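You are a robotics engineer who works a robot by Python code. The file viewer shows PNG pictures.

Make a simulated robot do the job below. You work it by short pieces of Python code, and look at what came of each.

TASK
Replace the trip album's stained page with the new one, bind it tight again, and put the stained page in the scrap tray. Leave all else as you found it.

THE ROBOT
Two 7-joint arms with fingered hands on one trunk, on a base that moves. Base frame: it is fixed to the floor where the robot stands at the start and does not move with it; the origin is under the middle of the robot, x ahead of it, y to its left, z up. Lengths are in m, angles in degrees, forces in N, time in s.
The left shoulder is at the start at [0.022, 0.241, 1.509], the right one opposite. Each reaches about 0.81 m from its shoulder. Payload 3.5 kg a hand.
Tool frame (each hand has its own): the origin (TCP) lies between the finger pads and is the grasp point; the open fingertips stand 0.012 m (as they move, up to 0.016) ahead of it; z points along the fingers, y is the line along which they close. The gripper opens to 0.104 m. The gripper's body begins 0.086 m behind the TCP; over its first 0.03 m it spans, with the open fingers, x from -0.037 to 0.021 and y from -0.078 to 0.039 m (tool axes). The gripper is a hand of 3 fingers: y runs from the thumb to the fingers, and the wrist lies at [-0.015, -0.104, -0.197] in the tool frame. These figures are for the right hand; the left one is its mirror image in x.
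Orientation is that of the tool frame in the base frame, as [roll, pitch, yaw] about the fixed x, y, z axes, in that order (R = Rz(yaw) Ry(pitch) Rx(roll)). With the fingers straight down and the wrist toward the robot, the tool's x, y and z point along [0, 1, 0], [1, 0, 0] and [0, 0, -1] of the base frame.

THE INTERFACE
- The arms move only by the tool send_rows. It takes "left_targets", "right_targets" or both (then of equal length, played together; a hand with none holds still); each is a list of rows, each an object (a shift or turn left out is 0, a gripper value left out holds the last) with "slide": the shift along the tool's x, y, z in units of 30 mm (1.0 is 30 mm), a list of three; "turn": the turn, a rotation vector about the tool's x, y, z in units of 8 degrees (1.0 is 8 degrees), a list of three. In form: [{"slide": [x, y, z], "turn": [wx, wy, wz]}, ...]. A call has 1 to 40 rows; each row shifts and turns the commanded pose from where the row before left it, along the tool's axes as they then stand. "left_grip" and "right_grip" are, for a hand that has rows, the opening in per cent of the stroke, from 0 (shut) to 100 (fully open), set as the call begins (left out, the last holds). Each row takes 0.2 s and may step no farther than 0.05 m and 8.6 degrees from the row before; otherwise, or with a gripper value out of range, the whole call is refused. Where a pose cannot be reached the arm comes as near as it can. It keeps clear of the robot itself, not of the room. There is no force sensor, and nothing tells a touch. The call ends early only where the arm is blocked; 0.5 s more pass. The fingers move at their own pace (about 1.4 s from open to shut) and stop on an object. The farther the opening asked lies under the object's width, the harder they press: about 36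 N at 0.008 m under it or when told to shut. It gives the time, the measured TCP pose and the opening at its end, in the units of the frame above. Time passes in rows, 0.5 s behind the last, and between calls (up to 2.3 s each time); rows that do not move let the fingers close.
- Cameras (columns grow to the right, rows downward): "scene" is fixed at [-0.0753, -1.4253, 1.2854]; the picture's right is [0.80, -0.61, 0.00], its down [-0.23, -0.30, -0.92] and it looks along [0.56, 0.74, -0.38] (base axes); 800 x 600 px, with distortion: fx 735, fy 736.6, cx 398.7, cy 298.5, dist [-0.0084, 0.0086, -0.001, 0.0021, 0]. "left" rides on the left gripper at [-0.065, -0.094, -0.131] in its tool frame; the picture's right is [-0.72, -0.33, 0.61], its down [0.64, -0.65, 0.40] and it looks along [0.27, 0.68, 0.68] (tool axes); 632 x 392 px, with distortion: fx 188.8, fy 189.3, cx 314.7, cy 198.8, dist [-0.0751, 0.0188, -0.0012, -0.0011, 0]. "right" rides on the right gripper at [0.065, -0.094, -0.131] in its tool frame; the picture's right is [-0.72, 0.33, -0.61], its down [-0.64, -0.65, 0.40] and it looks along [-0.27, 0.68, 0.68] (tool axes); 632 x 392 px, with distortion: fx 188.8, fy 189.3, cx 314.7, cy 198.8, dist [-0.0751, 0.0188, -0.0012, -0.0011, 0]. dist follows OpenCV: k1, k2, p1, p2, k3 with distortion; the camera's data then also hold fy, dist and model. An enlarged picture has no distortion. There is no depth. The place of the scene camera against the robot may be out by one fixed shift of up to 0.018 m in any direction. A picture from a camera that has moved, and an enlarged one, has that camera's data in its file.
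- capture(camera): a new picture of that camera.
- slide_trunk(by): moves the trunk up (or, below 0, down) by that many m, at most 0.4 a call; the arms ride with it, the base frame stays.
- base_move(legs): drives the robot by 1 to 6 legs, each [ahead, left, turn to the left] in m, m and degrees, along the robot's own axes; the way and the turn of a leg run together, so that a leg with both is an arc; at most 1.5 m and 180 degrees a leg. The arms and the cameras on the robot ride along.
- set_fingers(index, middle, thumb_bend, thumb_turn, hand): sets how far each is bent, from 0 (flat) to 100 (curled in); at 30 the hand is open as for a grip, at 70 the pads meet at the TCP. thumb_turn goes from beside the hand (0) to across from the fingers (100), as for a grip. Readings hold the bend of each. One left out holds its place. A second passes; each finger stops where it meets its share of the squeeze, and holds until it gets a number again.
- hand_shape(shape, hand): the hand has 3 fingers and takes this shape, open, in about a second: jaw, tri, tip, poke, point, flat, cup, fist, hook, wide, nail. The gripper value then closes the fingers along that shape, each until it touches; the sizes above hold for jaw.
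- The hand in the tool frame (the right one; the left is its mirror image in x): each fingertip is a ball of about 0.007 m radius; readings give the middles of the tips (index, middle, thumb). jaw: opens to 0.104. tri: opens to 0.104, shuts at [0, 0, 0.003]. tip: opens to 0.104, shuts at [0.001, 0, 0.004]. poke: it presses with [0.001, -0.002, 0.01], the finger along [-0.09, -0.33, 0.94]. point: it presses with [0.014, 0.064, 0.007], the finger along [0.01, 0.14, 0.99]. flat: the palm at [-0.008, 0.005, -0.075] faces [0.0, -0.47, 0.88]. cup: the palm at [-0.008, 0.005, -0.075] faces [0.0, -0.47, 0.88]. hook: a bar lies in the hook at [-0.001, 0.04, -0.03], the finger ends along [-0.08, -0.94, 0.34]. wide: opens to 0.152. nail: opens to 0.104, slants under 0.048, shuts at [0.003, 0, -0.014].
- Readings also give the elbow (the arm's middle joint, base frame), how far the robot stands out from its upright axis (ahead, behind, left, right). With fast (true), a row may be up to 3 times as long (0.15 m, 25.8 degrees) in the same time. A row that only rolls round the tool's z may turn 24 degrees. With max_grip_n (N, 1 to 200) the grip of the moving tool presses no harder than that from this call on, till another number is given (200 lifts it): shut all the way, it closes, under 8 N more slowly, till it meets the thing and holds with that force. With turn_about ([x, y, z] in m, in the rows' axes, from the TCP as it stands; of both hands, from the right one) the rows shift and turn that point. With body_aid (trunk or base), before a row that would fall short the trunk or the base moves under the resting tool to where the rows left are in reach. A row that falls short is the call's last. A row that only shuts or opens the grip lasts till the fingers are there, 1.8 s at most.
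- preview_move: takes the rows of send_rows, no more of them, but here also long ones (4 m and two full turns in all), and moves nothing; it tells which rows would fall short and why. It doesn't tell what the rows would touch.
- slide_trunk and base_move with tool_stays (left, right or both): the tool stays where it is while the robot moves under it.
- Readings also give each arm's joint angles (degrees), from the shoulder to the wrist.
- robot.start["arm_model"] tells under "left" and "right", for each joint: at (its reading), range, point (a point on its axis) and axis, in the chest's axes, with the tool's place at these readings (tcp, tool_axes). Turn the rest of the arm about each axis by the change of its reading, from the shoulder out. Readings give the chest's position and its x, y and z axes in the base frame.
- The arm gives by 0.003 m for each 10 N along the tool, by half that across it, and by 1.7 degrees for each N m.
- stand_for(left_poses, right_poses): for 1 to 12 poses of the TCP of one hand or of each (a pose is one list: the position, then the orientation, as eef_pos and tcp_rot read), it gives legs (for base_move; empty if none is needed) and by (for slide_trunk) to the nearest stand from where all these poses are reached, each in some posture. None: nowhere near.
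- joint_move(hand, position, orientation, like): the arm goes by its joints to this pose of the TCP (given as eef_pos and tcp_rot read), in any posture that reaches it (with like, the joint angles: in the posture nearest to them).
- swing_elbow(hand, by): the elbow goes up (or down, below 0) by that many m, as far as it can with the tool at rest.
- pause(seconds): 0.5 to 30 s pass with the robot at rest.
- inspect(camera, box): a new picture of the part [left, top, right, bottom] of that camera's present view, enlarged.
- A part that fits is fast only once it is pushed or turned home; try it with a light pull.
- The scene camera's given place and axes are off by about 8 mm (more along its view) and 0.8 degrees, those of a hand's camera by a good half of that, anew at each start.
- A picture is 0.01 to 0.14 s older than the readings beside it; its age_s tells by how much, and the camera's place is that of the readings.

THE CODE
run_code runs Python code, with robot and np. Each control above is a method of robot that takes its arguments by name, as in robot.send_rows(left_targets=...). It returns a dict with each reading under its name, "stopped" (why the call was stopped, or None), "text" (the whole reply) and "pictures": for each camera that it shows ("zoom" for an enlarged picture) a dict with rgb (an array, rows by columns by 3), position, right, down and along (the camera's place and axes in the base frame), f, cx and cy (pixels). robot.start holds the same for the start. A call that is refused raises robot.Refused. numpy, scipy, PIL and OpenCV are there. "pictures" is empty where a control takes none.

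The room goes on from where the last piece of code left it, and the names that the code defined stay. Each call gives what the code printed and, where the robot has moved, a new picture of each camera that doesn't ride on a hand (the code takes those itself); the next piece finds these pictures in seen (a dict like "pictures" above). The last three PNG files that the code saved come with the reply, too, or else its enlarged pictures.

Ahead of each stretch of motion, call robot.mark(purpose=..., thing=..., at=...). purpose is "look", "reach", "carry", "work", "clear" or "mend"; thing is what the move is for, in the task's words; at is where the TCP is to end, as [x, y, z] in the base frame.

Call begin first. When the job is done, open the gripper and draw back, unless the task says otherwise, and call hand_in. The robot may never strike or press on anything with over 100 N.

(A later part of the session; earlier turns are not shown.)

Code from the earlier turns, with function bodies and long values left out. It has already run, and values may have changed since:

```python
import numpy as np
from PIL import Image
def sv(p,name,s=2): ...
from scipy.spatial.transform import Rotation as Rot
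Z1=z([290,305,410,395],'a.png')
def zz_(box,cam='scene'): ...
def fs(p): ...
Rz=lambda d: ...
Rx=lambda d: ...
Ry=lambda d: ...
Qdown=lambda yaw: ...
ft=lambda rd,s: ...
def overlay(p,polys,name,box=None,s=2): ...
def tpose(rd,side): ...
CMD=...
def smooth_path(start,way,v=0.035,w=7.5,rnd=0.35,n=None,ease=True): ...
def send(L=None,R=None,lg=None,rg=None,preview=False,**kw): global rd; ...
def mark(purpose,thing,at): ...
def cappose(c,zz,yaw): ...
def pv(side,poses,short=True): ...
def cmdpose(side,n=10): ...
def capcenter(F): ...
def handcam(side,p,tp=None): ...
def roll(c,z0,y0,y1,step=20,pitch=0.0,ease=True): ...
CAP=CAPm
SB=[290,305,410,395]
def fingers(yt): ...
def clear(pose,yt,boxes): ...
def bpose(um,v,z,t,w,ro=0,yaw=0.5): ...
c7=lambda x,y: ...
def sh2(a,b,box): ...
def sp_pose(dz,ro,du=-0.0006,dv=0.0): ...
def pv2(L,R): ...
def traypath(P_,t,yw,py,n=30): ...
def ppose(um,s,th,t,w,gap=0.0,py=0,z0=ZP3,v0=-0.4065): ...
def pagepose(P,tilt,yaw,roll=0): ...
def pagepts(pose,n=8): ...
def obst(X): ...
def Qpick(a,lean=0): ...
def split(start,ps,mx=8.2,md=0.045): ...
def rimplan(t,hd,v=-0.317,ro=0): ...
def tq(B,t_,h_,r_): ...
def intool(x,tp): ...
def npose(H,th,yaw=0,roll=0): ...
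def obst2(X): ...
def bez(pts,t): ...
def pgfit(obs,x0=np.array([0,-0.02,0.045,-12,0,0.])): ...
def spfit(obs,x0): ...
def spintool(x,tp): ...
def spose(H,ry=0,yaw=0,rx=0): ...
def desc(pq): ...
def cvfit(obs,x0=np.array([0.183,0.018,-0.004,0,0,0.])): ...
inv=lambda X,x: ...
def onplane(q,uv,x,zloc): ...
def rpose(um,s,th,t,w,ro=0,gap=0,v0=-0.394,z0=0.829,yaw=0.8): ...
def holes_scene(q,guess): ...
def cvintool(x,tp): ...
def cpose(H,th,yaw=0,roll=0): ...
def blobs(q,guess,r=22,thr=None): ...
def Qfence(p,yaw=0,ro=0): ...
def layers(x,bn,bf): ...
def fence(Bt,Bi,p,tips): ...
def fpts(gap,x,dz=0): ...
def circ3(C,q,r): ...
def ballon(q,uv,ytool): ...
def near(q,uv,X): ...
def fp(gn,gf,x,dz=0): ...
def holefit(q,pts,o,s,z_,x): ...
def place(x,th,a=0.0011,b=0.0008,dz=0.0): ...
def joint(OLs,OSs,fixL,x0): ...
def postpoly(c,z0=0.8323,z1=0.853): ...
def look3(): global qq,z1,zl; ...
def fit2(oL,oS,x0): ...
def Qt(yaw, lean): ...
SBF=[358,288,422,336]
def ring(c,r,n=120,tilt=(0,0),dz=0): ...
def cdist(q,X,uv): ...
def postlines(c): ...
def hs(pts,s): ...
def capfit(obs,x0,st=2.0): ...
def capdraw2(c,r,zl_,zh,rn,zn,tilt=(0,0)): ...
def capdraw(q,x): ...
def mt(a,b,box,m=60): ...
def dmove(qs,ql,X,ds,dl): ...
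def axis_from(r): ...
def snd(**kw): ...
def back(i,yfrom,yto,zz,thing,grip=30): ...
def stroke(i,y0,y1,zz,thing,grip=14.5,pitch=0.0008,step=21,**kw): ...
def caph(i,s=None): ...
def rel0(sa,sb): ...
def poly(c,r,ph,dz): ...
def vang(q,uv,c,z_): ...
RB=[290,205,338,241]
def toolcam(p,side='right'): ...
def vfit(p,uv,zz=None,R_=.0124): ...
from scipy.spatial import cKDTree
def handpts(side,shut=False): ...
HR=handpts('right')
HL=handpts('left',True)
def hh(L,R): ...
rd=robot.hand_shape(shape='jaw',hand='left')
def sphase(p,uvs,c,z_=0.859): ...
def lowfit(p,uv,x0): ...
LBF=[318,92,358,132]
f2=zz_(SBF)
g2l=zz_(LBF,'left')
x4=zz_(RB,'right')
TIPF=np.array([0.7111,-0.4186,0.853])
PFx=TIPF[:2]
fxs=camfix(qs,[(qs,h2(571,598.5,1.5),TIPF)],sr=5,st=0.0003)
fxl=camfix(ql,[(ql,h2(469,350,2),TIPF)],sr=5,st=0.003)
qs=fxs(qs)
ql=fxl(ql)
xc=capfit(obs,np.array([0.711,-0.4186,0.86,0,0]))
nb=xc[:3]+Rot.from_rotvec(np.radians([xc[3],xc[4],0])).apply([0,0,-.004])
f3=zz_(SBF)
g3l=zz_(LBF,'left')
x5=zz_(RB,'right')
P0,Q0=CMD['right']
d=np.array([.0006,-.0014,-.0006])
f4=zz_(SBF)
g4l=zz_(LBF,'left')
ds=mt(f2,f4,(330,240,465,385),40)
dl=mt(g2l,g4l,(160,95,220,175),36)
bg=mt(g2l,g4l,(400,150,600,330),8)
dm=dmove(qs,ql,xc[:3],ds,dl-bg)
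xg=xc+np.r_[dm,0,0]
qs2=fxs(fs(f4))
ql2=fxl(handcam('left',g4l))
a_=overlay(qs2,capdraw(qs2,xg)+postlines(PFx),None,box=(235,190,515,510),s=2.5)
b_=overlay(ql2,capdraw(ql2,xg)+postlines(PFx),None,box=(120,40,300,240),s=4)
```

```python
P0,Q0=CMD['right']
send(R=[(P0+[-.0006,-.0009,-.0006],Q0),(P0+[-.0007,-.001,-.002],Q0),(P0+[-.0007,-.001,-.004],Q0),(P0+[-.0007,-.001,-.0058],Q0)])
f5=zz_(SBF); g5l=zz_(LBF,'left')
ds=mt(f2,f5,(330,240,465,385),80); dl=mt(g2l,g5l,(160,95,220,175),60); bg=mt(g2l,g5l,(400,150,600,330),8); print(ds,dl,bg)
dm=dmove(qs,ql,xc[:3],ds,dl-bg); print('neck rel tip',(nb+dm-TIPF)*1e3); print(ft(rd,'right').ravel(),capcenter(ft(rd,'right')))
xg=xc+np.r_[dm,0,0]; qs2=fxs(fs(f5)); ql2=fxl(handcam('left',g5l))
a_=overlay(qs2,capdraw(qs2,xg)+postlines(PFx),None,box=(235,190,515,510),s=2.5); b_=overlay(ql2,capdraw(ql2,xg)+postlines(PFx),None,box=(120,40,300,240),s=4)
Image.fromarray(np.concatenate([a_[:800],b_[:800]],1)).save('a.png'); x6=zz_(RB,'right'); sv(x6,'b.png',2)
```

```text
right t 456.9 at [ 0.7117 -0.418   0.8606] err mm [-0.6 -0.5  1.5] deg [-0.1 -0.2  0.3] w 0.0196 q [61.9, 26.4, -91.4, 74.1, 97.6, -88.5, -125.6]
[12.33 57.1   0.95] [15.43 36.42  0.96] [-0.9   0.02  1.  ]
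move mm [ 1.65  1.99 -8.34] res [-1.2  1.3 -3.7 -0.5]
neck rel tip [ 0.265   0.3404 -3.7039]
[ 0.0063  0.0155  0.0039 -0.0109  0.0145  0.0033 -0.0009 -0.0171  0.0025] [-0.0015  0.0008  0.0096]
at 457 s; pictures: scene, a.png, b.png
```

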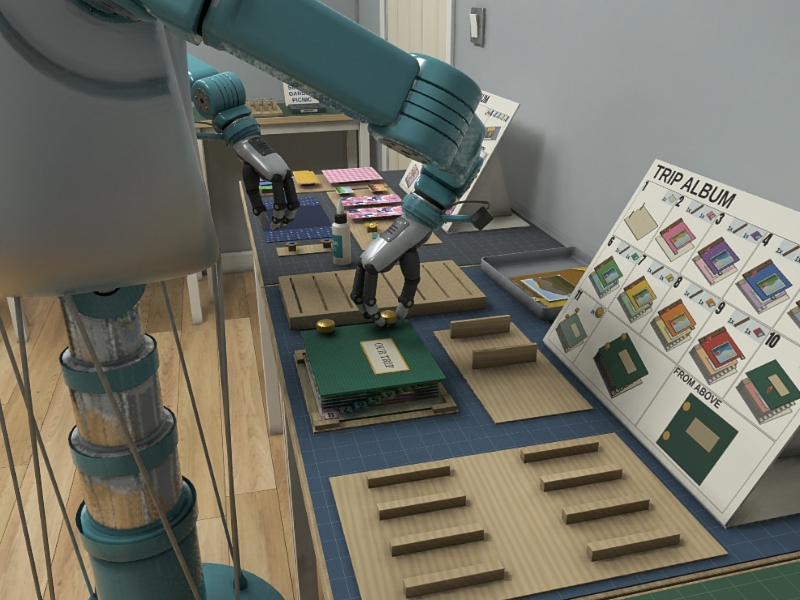

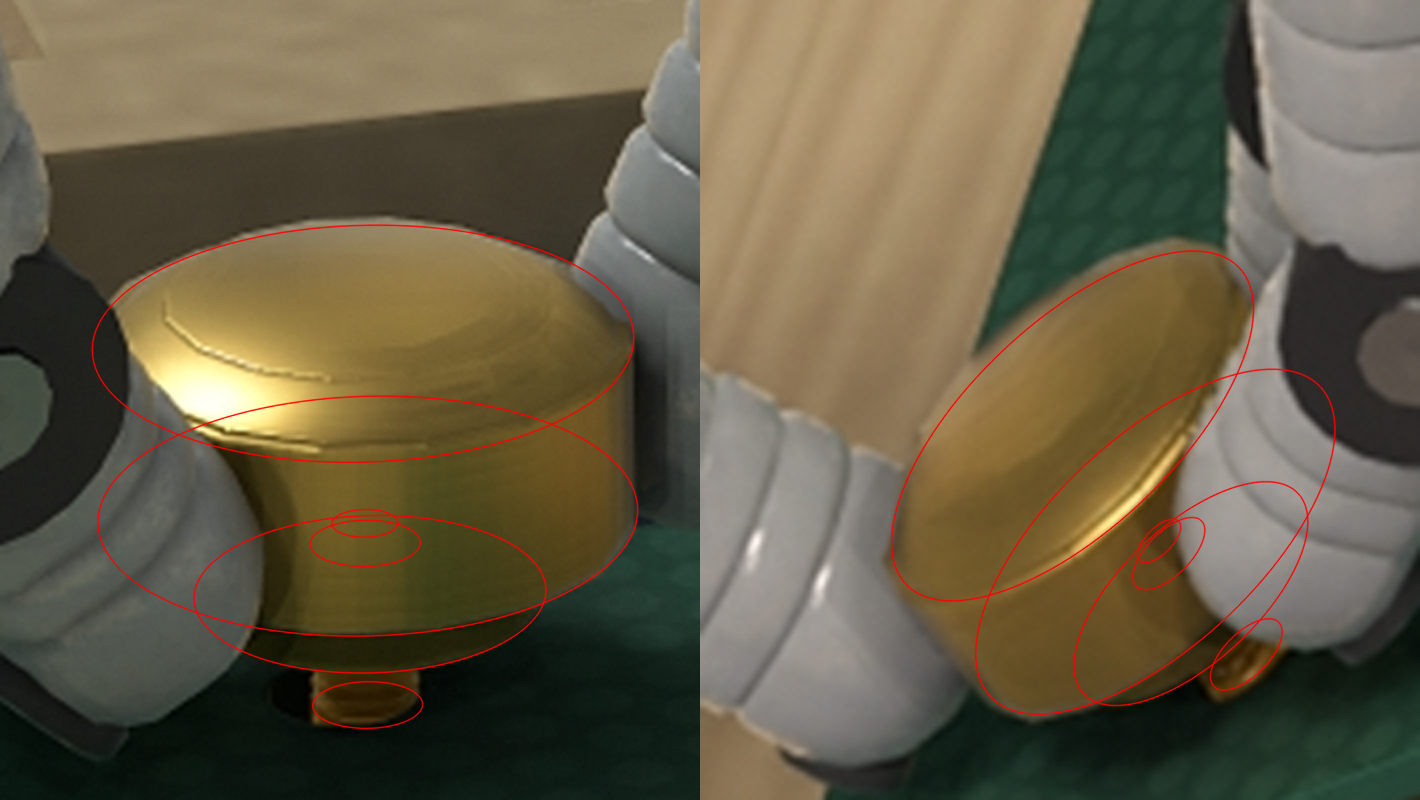

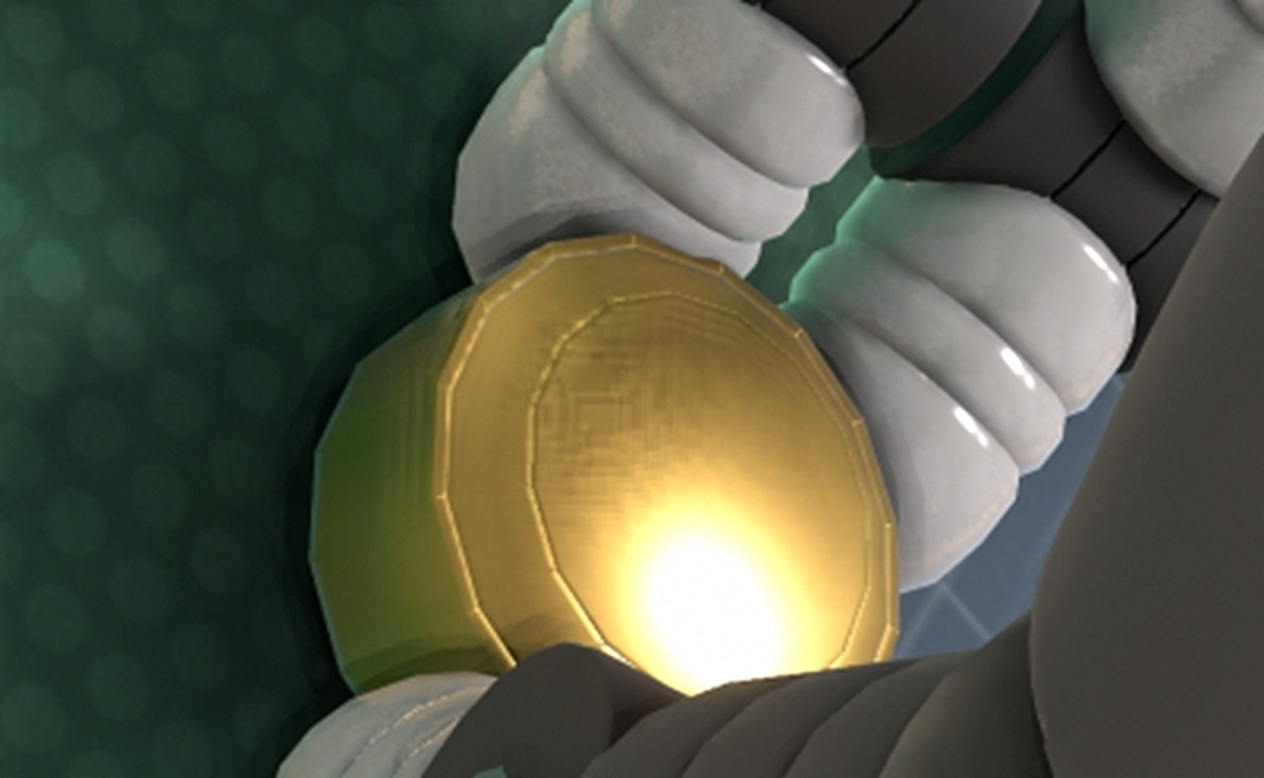

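```python
def quant(start,poses):
    P,Q=start; out=[]
    for p_,q_ in poses:
        s_=np.round(Q.T@(p_-P)/0.03,2); t_=np.round(np.degrees(Rot.from_matrix(Q.T@q_).as_rotvec())/8,2)
        P,Q=P+Q@s_*0.03,Q@Rot.from_rotvec(np.radians(t_*8)).as_matrix(); out.append((P,Q))
    return out
def snd(**kw):
    for k,s in (('L','left'),('R','right')):
        if k in kw: kw[k]=quant(CMD[s],kw[k])
    try: return send(**kw)
    except robot.Refused as e:
        print('refused',str(e)[:120]); return send(fast=True,**kw)
vy=vfit(x6,hs([(636,233),(546,242),(478,295),(437,385),(436,496),(472,612),(724,262),(802,329),(864,420),(897,524),(899,630)],2))
CAP[1]=np.array([0.7112,-0.4167]); OFF=np.array([-0.0015,0.0005,0.])
P0,Q0=CMD['right']; z0=P0[2]
ps=roll(CAP[1],z0,190,-45,step=19,pitch=0.0009)
e0=P0-cappose(CAP[1],z0,190)[0]; ps=[(P_+e0*max(0,1-(k+1)/6),Q_) for k,(P_,Q_) in enumerate(ps)]
print(e0*1e3,pv('right',split(CMD['right'],ps)))
mark('work','far screw cap',ps[-1][0]); snd(R=ps)
print(ft(rd,'right').ravel(),capcenter(ft(rd,'right')),axis_from(rd)[0])
x7=zz_(RB,'right'); sv(x7,'b.png',2); f6=zz_(SBF); sv(f6,'a.png',1.2)
```

```text
cap in tool mm [-1.07  0.89 -3.07] phase 9.5 rms 0.76
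[0.3325 0.5633 0.    ] every row is in reach
right t 460.4 at [ 0.7121 -0.4154  0.8603] err mm [ 0.3 -0.2  1.8] deg [-0.1 -0.1  0.1] w 0.0185 q [7.2, 6.4, -40.4, 104.9, -30.5, -110.3, 94.2]
[ 0.0042  0.0154  0.0033 -0.0108  0.014   0.0044 -0.0009 -0.0171  0.0025] [-0.002   0.0004  0.0092] [ 0.711  -0.4171]
at 460 s; pictures: scene, b.png, a.png
```

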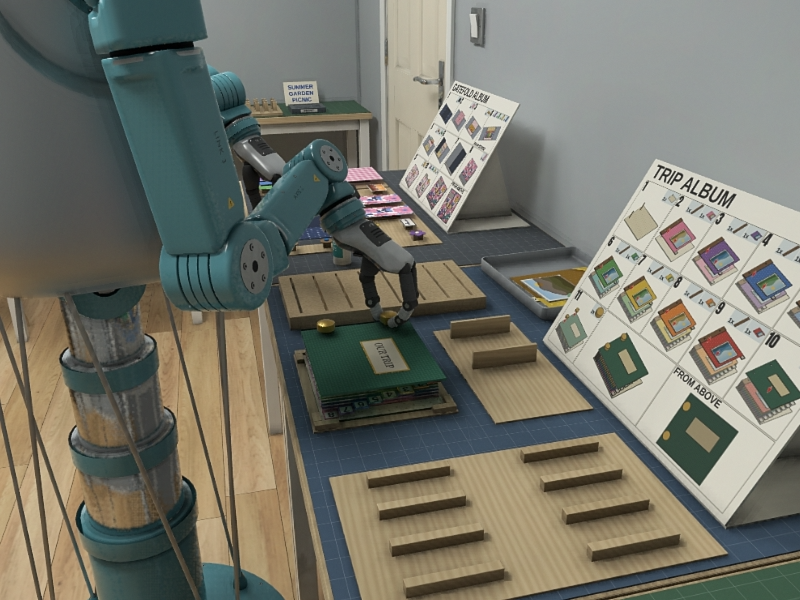

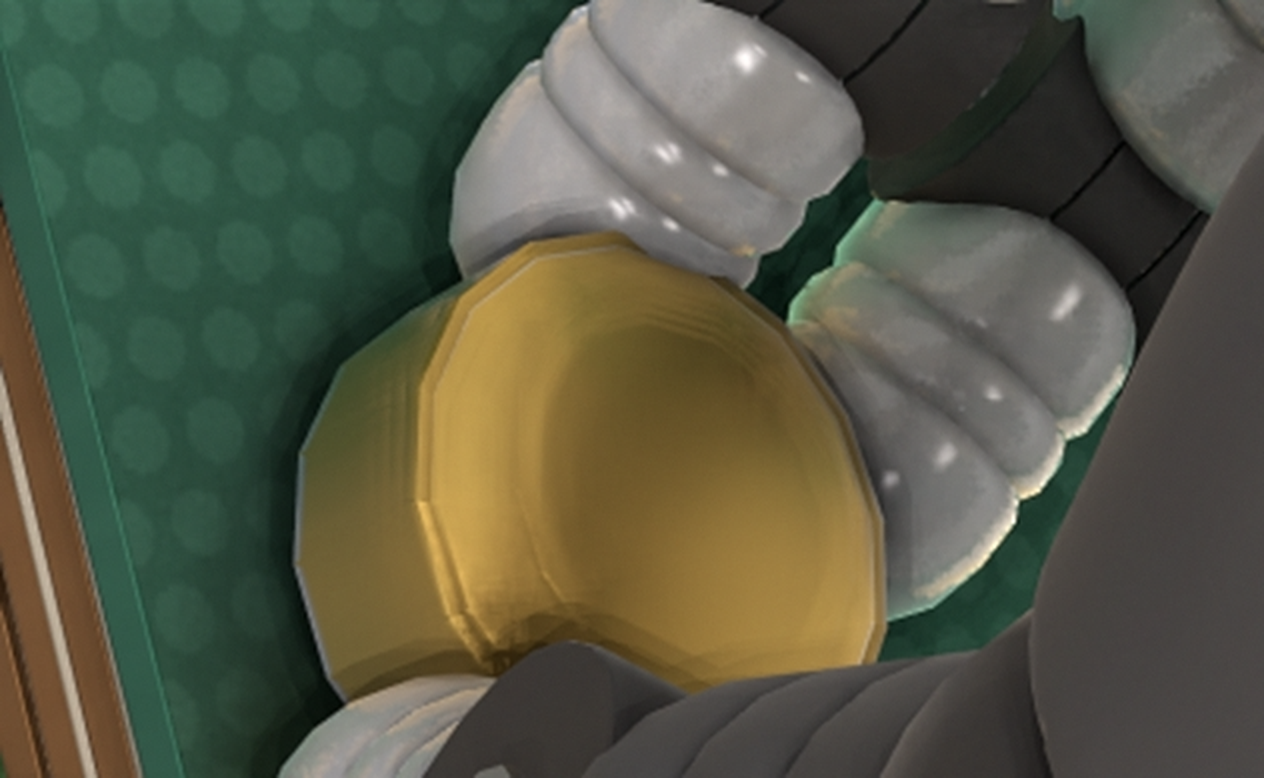

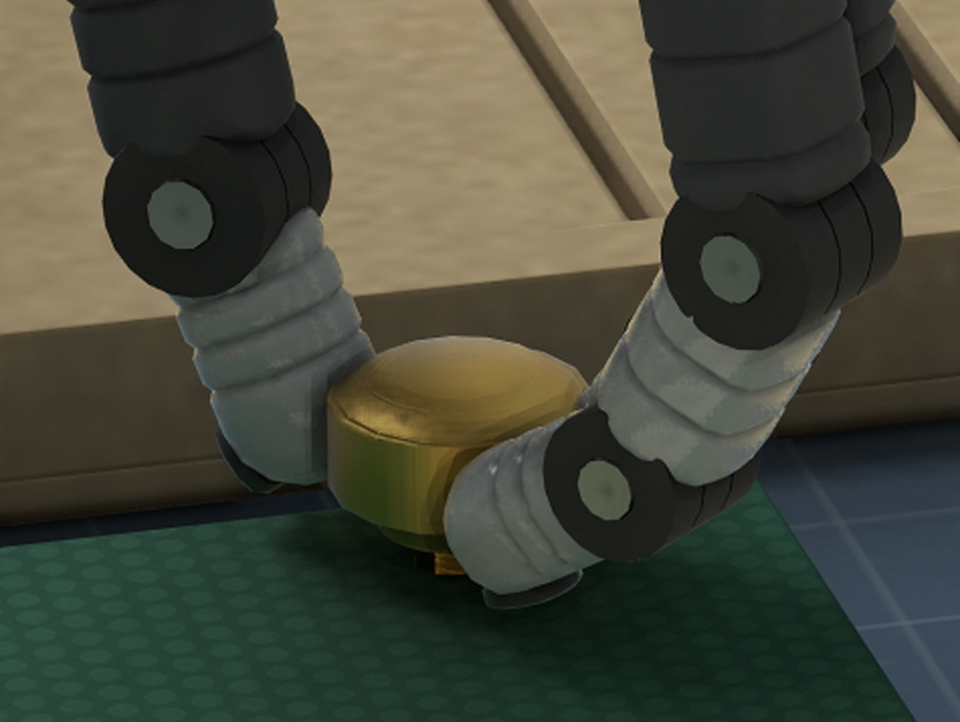

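```python
def rel1(sa,sb):
    c=mt(sa,sb,(280,290,375,445),m=16); k=mt(sa,sb,(20,445,200,520),m=9); pz=mt(sa,sb,(335,464,385,490),m=9); print('cap',c,'cover',k,'post',pz,'down mm %.2f'%((c[1]-pz[1])*.131)); 
zz=0.859
back(1,-45,260,zz,'far screw cap'); stroke(1,260,-45,zz,'far screw cap',max_grip_n=15)
f7=zz_(SBF); rel1(f6,f7); x8=zz_(RB,'right')
Image.fromarray(np.concatenate([q_['rgb'][260:510,250:520] for q_ in (f6,f7)],1)).resize((1620,750),Image.LANCZOS).save('a.png'); sv(x8,'b.png',1)
```

```text
right t 464.9 at [ 0.7123 -0.4158  0.8583] err mm [-0.6  0.7 -0.8] deg [ 0.1 -0.   0.3] w 0.0327 q [69.7, 15.3, -109.8, 83.4, 77.4, -99.0, -165.9]
right t 469.3 at [ 0.7122 -0.4155  0.8582] err mm [ 0.3 -0.1 -0. ] deg [-0.1  0.  -0.1] w 0.0188 q [5.7, 4.3, -37.8, 104.5, -33.2, -108.6, 91.5]
    [ 0.0058  0.0151  0.0031 -0.0107  0.0147  0.0043  0.0007 -0.0165  0.0028] [-0.0021  0.0009  0.0093] [ 0.7113 -0.4176]
cap [5.44 7.03 0.91] cover [5.48 1.75 0.98] post [6.19 2.51 0.86] down mm 0.59
at 469 s; pictures: scene, a.png, b.png
```

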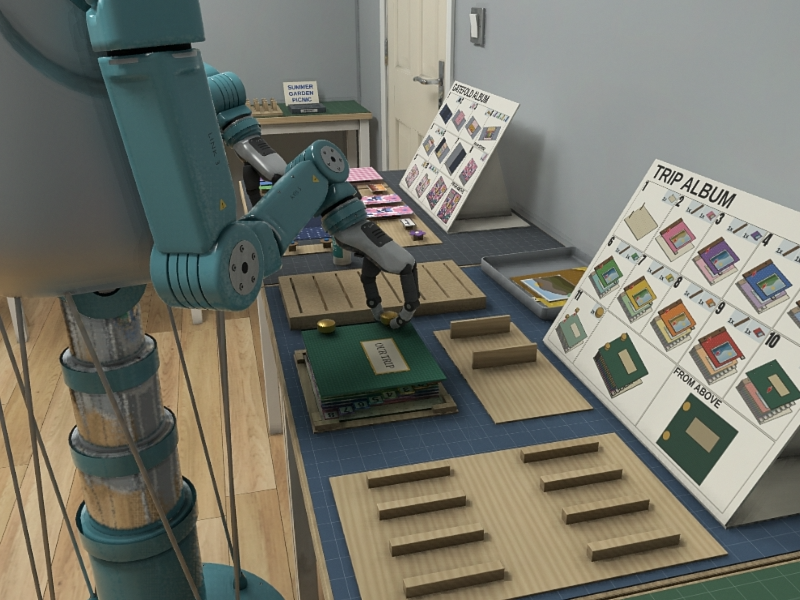

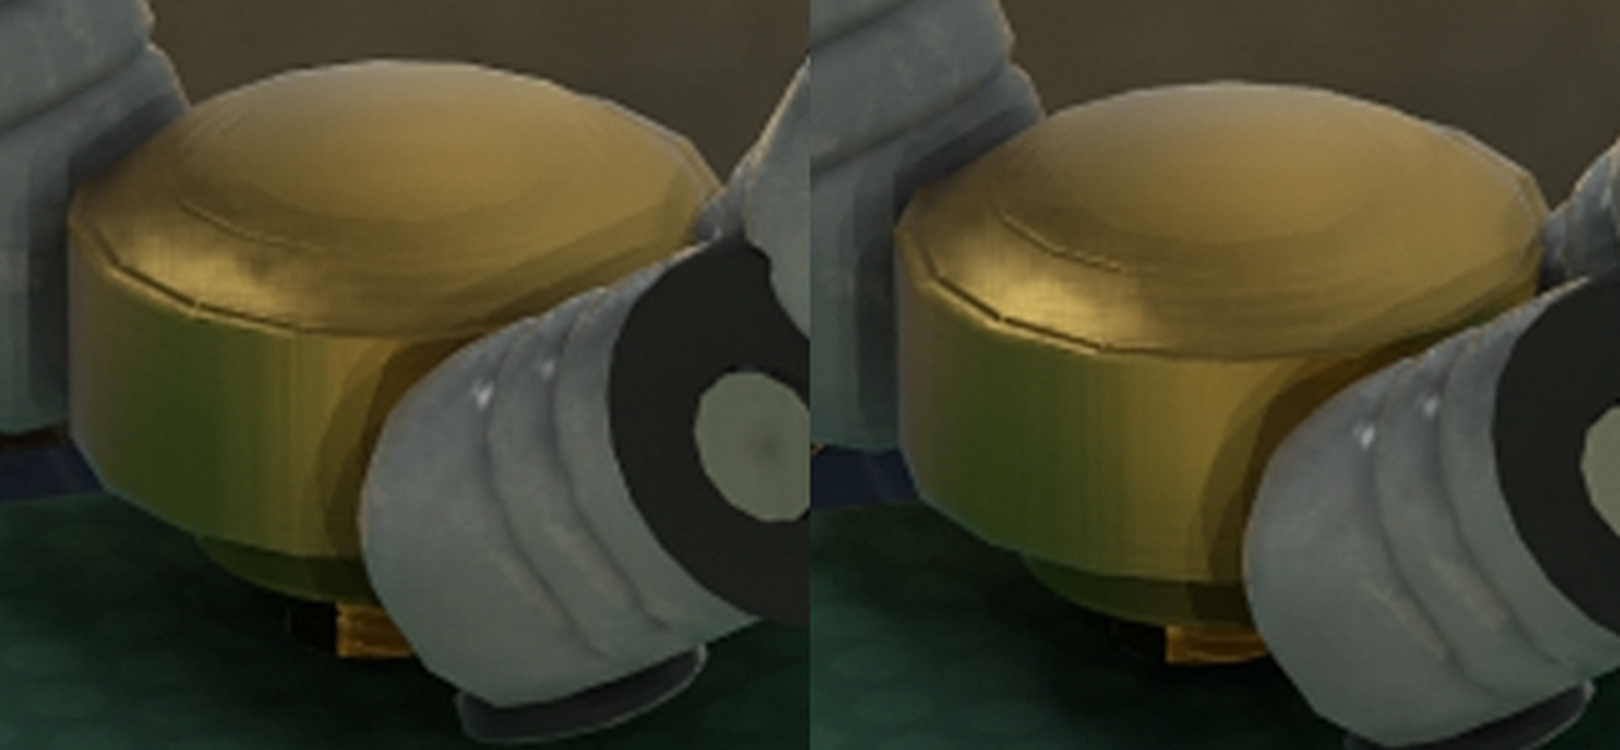

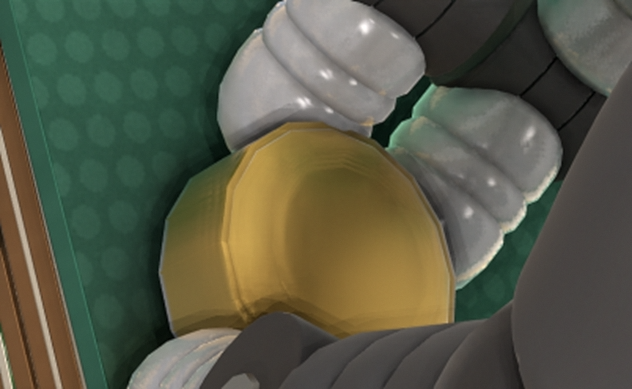

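```python
FS=[f7]; 
for k in range(2):
    zz-=0.0006
    back(1,-45,260,zz,'far screw cap'); stroke(1,260,-45,zz,'far screw cap')
    FS.append(zz_(SBF)); rel1(FS[-2],FS[-1])
x8=zz_(RB,'right'); sv(x8,'b.png',2)
Image.fromarray(np.concatenate([q_['rgb'][260:510,250:520] for q_ in FS],1)).resize((1620,500),Image.LANCZOS).save('a.png')
t6=zz_(SB); print('far vs start',mt(Z1,t6,(600,45,660,135),m=12),'near vs start',mt(Z1,t6,(185,100,295,200),m=12))
```

```text
right t 473.8 at [ 0.7128 -0.4159  0.8581] err mm [ 0.1  0.6 -0.4] deg [ 0.1 -0.   0.4] w 0.0321 q [69.2, 15.6, -109.2, 83.4, 76.8, -99.4, -166.1]
right t 478.4 at [ 0.7119 -0.4156  0.8573] err mm [ 0.  -0.4 -0.3] deg [ 0.1 -0.1  0.1] w 0.0186 q [4.3, 2.8, -36.1, 104.5, -35.4, -107.2, 89.9]
    [ 0.0071  0.015   0.0036 -0.0106  0.0133  0.0039  0.0001 -0.0155  0.0025] [-0.0005  0.0014  0.0086] [ 0.7125 -0.417 ]
cap [-0.56  5.09  0.95] cover [-0.24 -0.19  0.99] post [-0.25  5.1   0.73] down mm -0.00
right t 482.9 at [ 0.7124 -0.4165  0.8584] err mm [-0.4  0.1  0.5] deg [ 0.1 -0.1  0.4] w 0.0319 q [70.1, 15.2, -110.3, 83.4, 77.8, -98.6, -165.8]
right t 487.6 at [ 0.7095 -0.4149  0.8569] err mm [-2.3  0.3 -0.1] deg [0.2 0.1 0.2] w 0.0193 q [5.6, 5.0, -38.3, 104.9, -32.3, -108.6, 92.1]
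    [ 0.006   0.0159  0.0029 -0.0114  0.0133  0.0026 -0.001  -0.0152  0.0024] [-0.0008  0.0018  0.0087] [ 0.7102 -0.4167]
cap [-2.79  4.    0.9 ] cover [ 0.53 -1.82  0.98] post [-9.    0.66  0.6 ] down mm 0.44
far vs start [-0.26 -3.7   0.52] near vs start [ 1.96 -1.37  0.97]
at 488 s; pictures: scene, b.png, a.png
```

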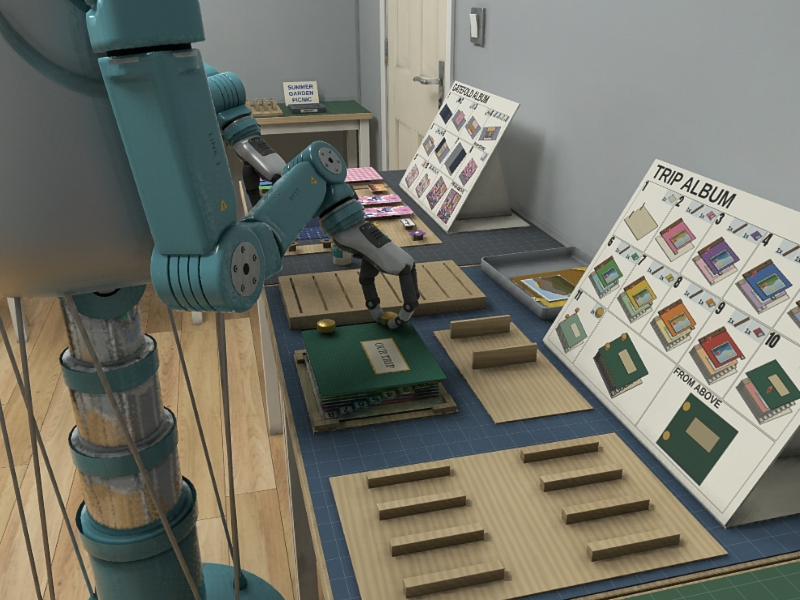

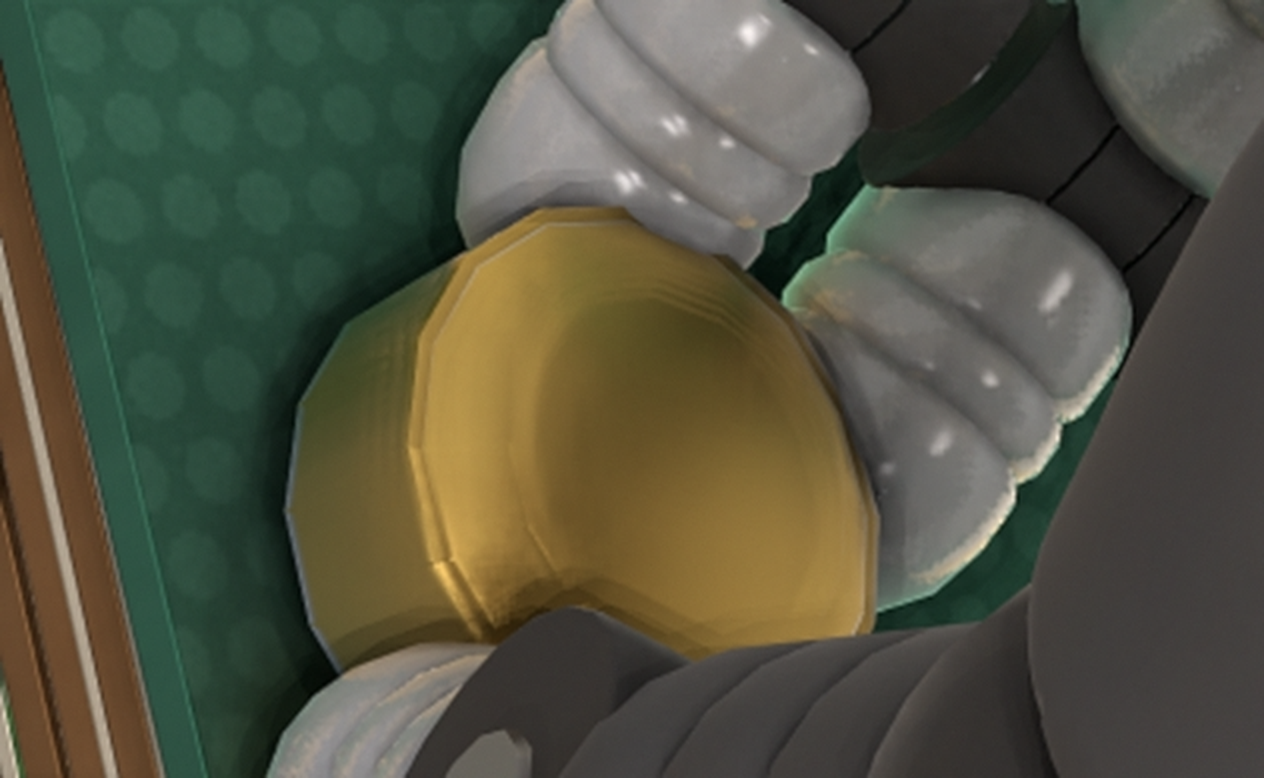

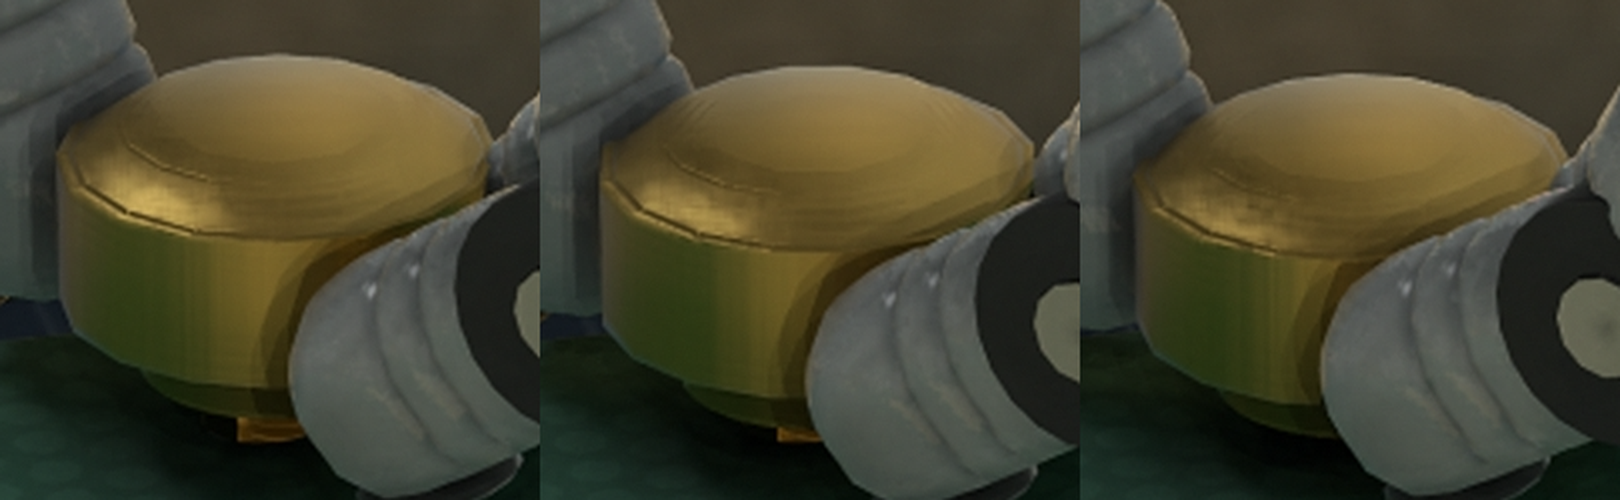

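```python
zz=0.8575
back(1,-45,260,zz,'far screw cap')
y0=zz_(RB,'right')
stroke(1,260,48,zz,'far screw cap')
y1=zz_(RB,'right'); sv(y0,'a.png',2); sv(y1,'b.png',2)
t7=zz_(SB); sv(t7,'c.png',1.3)
```

```text
right t 491.2 at [ 0.7114 -0.4153  0.8578] err mm [-1.5  1.1  0.2] deg [-0.1 -0.2  0.3] w 0.031 q [69.8, 15.3, -109.8, 83.5, 77.6, -99.1, -165.7]
right t 495.0 at [ 0.711  -0.4157  0.8574] err mm [1.3 0.3 0.4] deg [ 0.4 -0.2  0.1] w 0.0182 q [14.7, 47.2, -54.1, 118.1, 15.4, -52.0, 35.1]
    [ 0.0065  0.0137  0.0034 -0.0124  0.0151  0.004   0.0004 -0.0167  0.0024] [-0.004   0.0007  0.0097] [ 0.7144 -0.4178]
at 495 s; pictures: scene, a.png, b.png, c.png
```

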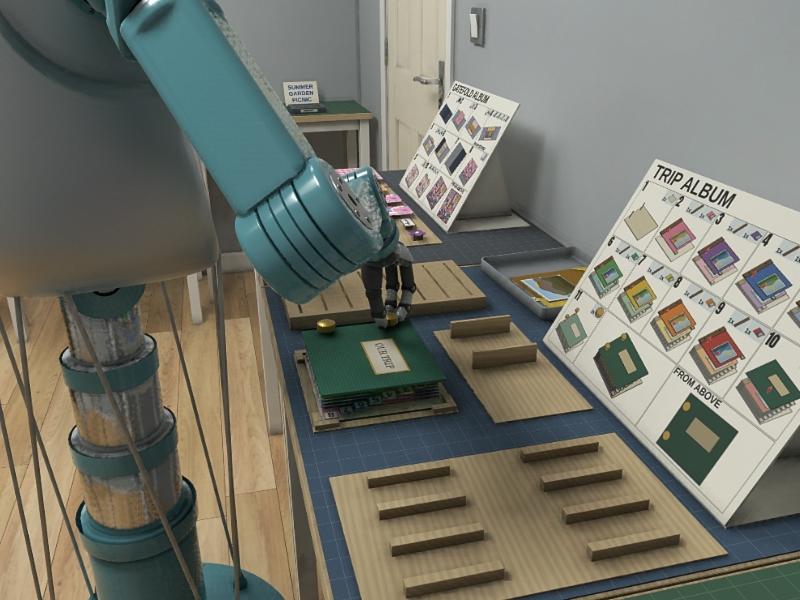

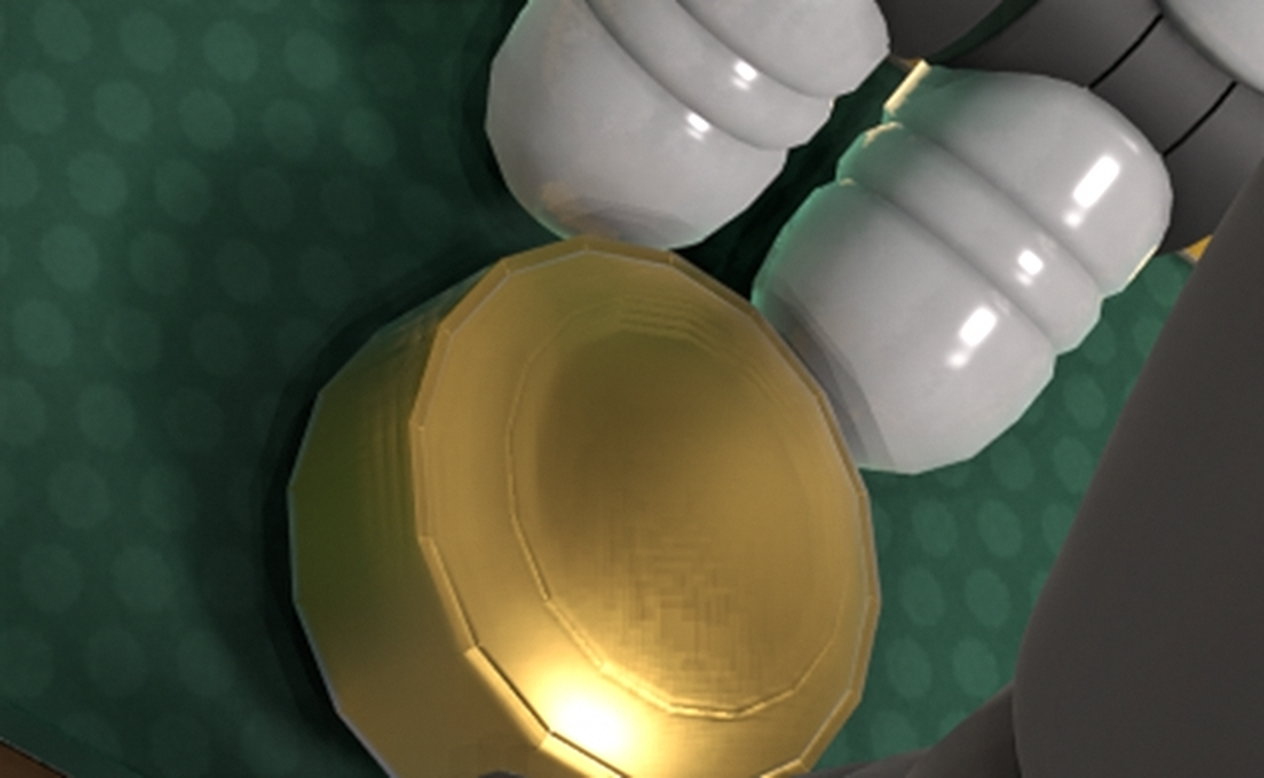

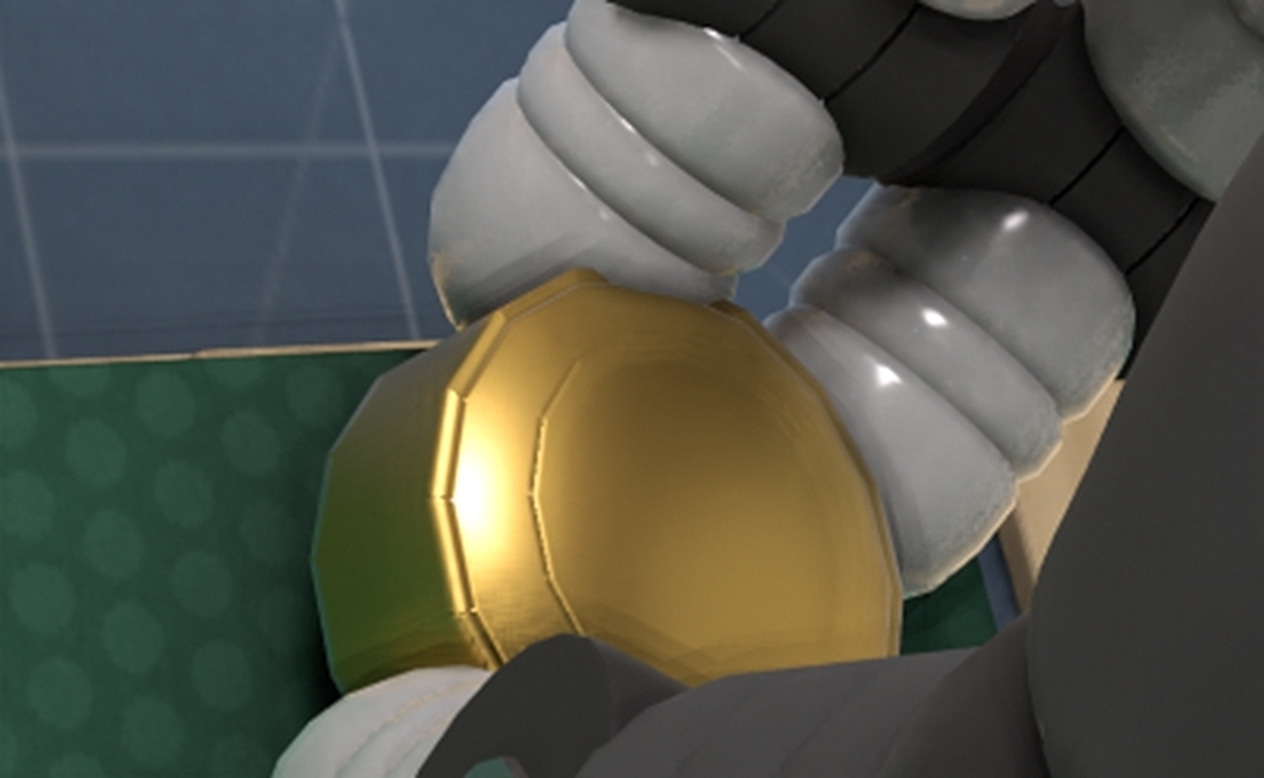

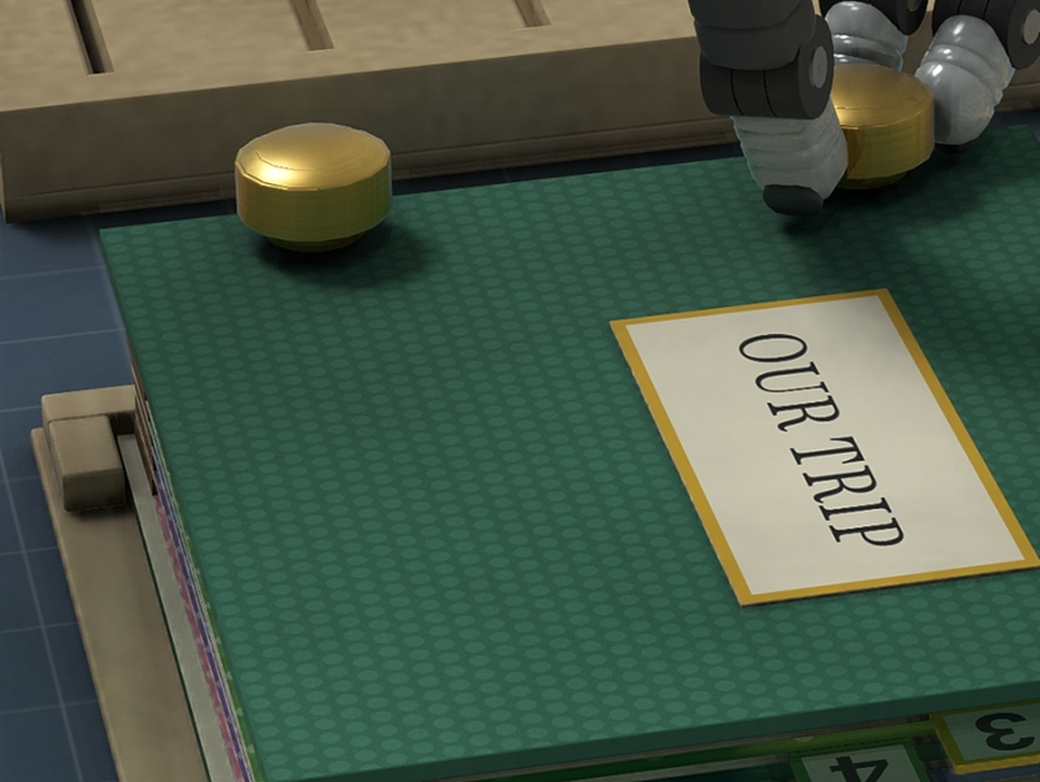

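```python
b0=vfit(y0,hs([(585,236),(501,258),(440,326),(410,426),(419,541),(466,652),(541,746),(672,251),(756,305),(823,387),(869,487),(881,595),(861,696)],2))
b1=vfit(y1,hs([(575,266),(497,306),(446,390),(431,498),(455,613),(750,311),(824,385),(877,481),(901,590)],2),zz=-.0022)
print('left fingers',ft(rd,'left').ravel(),tpose(rd,'left')[0],CMD['left'][0])
CAPPTS=np.concatenate([ring(np.array([0.6215,-0.4166,z_]),r_,40) for z_,r_ in ((.8503,.0125),(.855,.0125),(.859,.0125),(.861,.008),(.862,.003))])
def hc(L): return cKDTree(HL@L[1].T+L[0]).query(CAPPTS)[0].min()*1e3
OFF=np.array([-0.0003,0.0008,0.])
for u_,yl,ln,sd in [(.655,-90,20,-12),(.655,-90,20,-20),(.658,-90,20,-20),(.658,-80,20,-15),(.658,-70,20,-10),(.658,-70,30,-15),(.660,-80,28,-22),(.66,-60,25,-10)]:
    QL2=Rz(yl+90)@Ry(sd)@Rx(-ln)@Qdown(-90); Lp=(np.array([u_,-0.424,0.854]),QL2)
    way=[((0.625,-0.28,0.925),Rx(-10)@Qdown(-62)),(Lp[0]+[0,.012,.036],QL2),Lp]
    pl=split(CMD['left'],smooth_path(CMD['left'],way,v=0.035,w=7.5))
    print(u_,yl,ln,sd,'hands',[round(hh(Lp,cappose(CAP[1],.857,y))) for y in (150,130,110,90,70,50)],'cap %.0f'%hc(Lp),pv('left',pl)[:60])
```

```text
cap in tool mm [-0.56  0.64 -2.31] phase 1.7 rms 0.72
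cap in tool mm [-1.95 -0.04 -2.53] phase -6.1 rms 0.74
left fingers [-0.0061  0.013   0.0044  0.0107  0.0129  0.0034  0.0001 -0.0143  0.0029] [ 0.5746 -0.1357  0.9274] [ 0.575 -0.135  0.93 ]
0.655 -90 20 -12 hands [0, 0, 1, 14, 5, 0] cap 2 every row is in reach
0.655 -90 20 -20 hands [0, 0, 8, 23, 9, 1] cap 1 every row is in reach
0.658 -90 20 -20 hands [1, 1, 5, 20, 6, 1] cap 2 every row is in reach
0.658 -80 20 -15 hands [0, 1, 7, 14, 1, 1] cap 3 every row is in reach
0.658 -70 20 -10 hands [1, 1, 9, 6, 1, 1] cap 3 every row is in reach
0.658 -70 30 -15 hands [1, 1, 12, 12, 2, 1] cap 2 every row is in reach
0.66 -80 28 -22 hands [1, 1, 12, 15, 3, 1] cap 2 every row is in reach
0.66 -60 25 -10 hands [0, 1, 10, 2, 1, 1] cap 1 every row is in reach
at 495 s; pictures: scene
```

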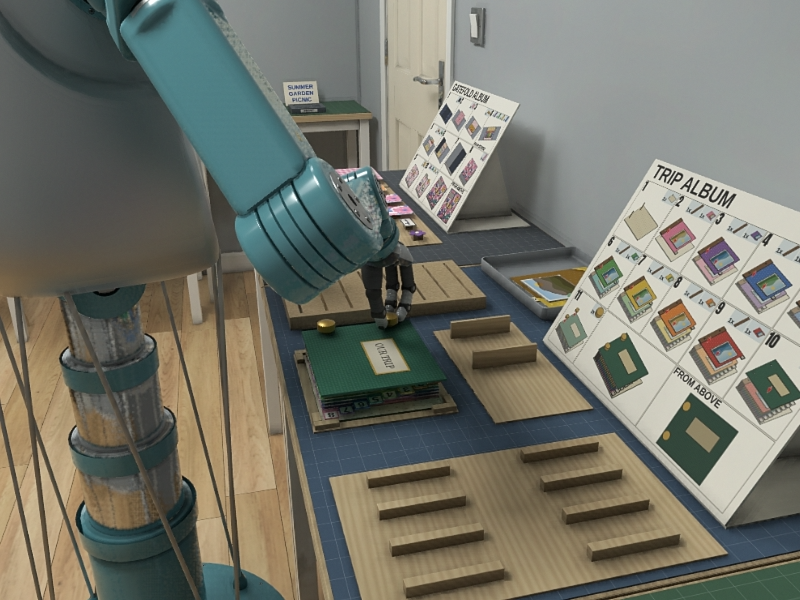

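```python
res=[]
TR={y:cKDTree(HR@cappose(CAP[1],.857,y)[1].T+cappose(CAP[1],.857,y)[0]) for y in (110,100,90,80,70)}
for u_ in (.651,.654):
  for yl in (-100,-90,-80):
    for ln in (12,20,28):
      for sd in (-20,-28):
        QL2=Rz(yl+90)@Ry(sd)@Rx(-ln)@Qdown(-90); X=HL[::3]@QL2.T+[u_,-0.424,0.854]
        res.append((u_,yl,ln,sd,[round(TR[y].query(X)[0].min()*1e3) for y in TR]))
for r in sorted(res,key=lambda r:-min(r[4]))[:14]: print(r)
```

```text
(0.651, -80, 28, -28, [21, 27, 25, 20, 14])
(0.651, -90, 12, -28, [13, 21, 27, 22, 16])
(0.651, -90, 20, -28, [13, 21, 27, 22, 16])
(0.651, -90, 28, -28, [13, 20, 27, 23, 17])
(0.651, -90, 12, -20, [12, 20, 26, 20, 12])
(0.651, -90, 20, -20, [12, 20, 27, 22, 14])
(0.651, -80, 20, -28, [21, 27, 25, 19, 12])
(0.651, -90, 28, -20, [11, 18, 27, 22, 15])
(0.651, -80, 28, -20, [20, 24, 24, 19, 11])
(0.654, -90, 28, -28, [11, 17, 24, 20, 14])
(0.654, -80, 28, -28, [18, 25, 22, 18, 11])
(0.654, -90, 12, -28, [10, 18, 24, 19, 13])
(0.654, -90, 20, -28, [10, 18, 24, 20, 13])
(0.651, -80, 12, -28, [21, 27, 24, 17, 9])
at 495 s; pictures: none, as the robot has not moved
```

```python
CMD['left']=cmdpose('left'); cp=cmdpose('right'); print(CMD['left'][0],cp[0],CMD['right'][0]); CMD['right']=cp
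CAP[1]=np.array([0.7118,-0.4166]); zz=0.8575
QL2=Rz(5)@Ry(-24)@Rx(-15)@Qdown(-90); PL2=np.array([0.6535,-0.424,0.8505])
way=[((0.62,-0.28,0.925),Ry(-12)@Rx(-8)@Qdown(-66)),(PL2+[-.002,.014,.040],QL2),(PL2+[0,0,.011],QL2)]
pl=split(CMD['left'],smooth_path(CMD['left'],way,v=0.035,w=7.5))+[(PL2+[0,0,.005],QL2),(PL2,QL2)]
pr=[CMD['right']]+split(CMD['right'],smooth_path(CMD['right'],[cappose(CAP[1],zz,108)],w=8.3,ease=False))
n_=len(pl); print(n_,len(pr),[round(hh(pl[k],pr[min(k,len(pr)-1)])) for k in range(n_)],[round(hc(q_)) for q_ in pl]); t_=pv2(pl,pr); print(t_)
if t_.startswith('every'):
    mark('reach','album cover',PL2); snd(L=pl,R=pr,lg=5,rg=27)
    Pm,Qm=tpose(rd,'left'); print((ft(rd,'left')@Qm.T+Pm).round(4).ravel())
    y2=zz_(RB,'right'); sv(y2,'b.png',2); za=zz_([280,260,480,410]); sv(za,'a.png',1.5)
```

```text
[ 0.5746 -0.135   0.929 ] [ 0.7098 -0.4159  0.8573] [ 0.7097 -0.416   0.857 ]
13 9 [214, 184, 147, 110, 74, 44, 27, 19, 14, 14, 14, 16, 18] [226, 200, 171, 144, 118, 89, 60, 36, 22, 10, 4, 0, 1]
every row is in reach
left t 498.2 at [ 0.6532 -0.4243  0.8555] err mm [-0.2 -0.4  5. ] deg [-0.2 -0.   0. ] w 0.0054 q [53.4, 10.4, -105.7, 89.7, 29.9, -16.2, -8.1]
right t 498.2 at [ 0.7112 -0.4169  0.8569] err mm [-0.5  0.5 -0.7] deg [-0.3 -0.1 -0.4] w 0.0271 q [44.1, 50.2, -76.4, 99.6, 86.0, -44.8, -54.7]
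[ 0.6498 -0.4338  0.8513  0.6646 -0.4333  0.8586  0.6576 -0.4164  0.8526]
at 498 s; pictures: scene, b.png, a.png
```

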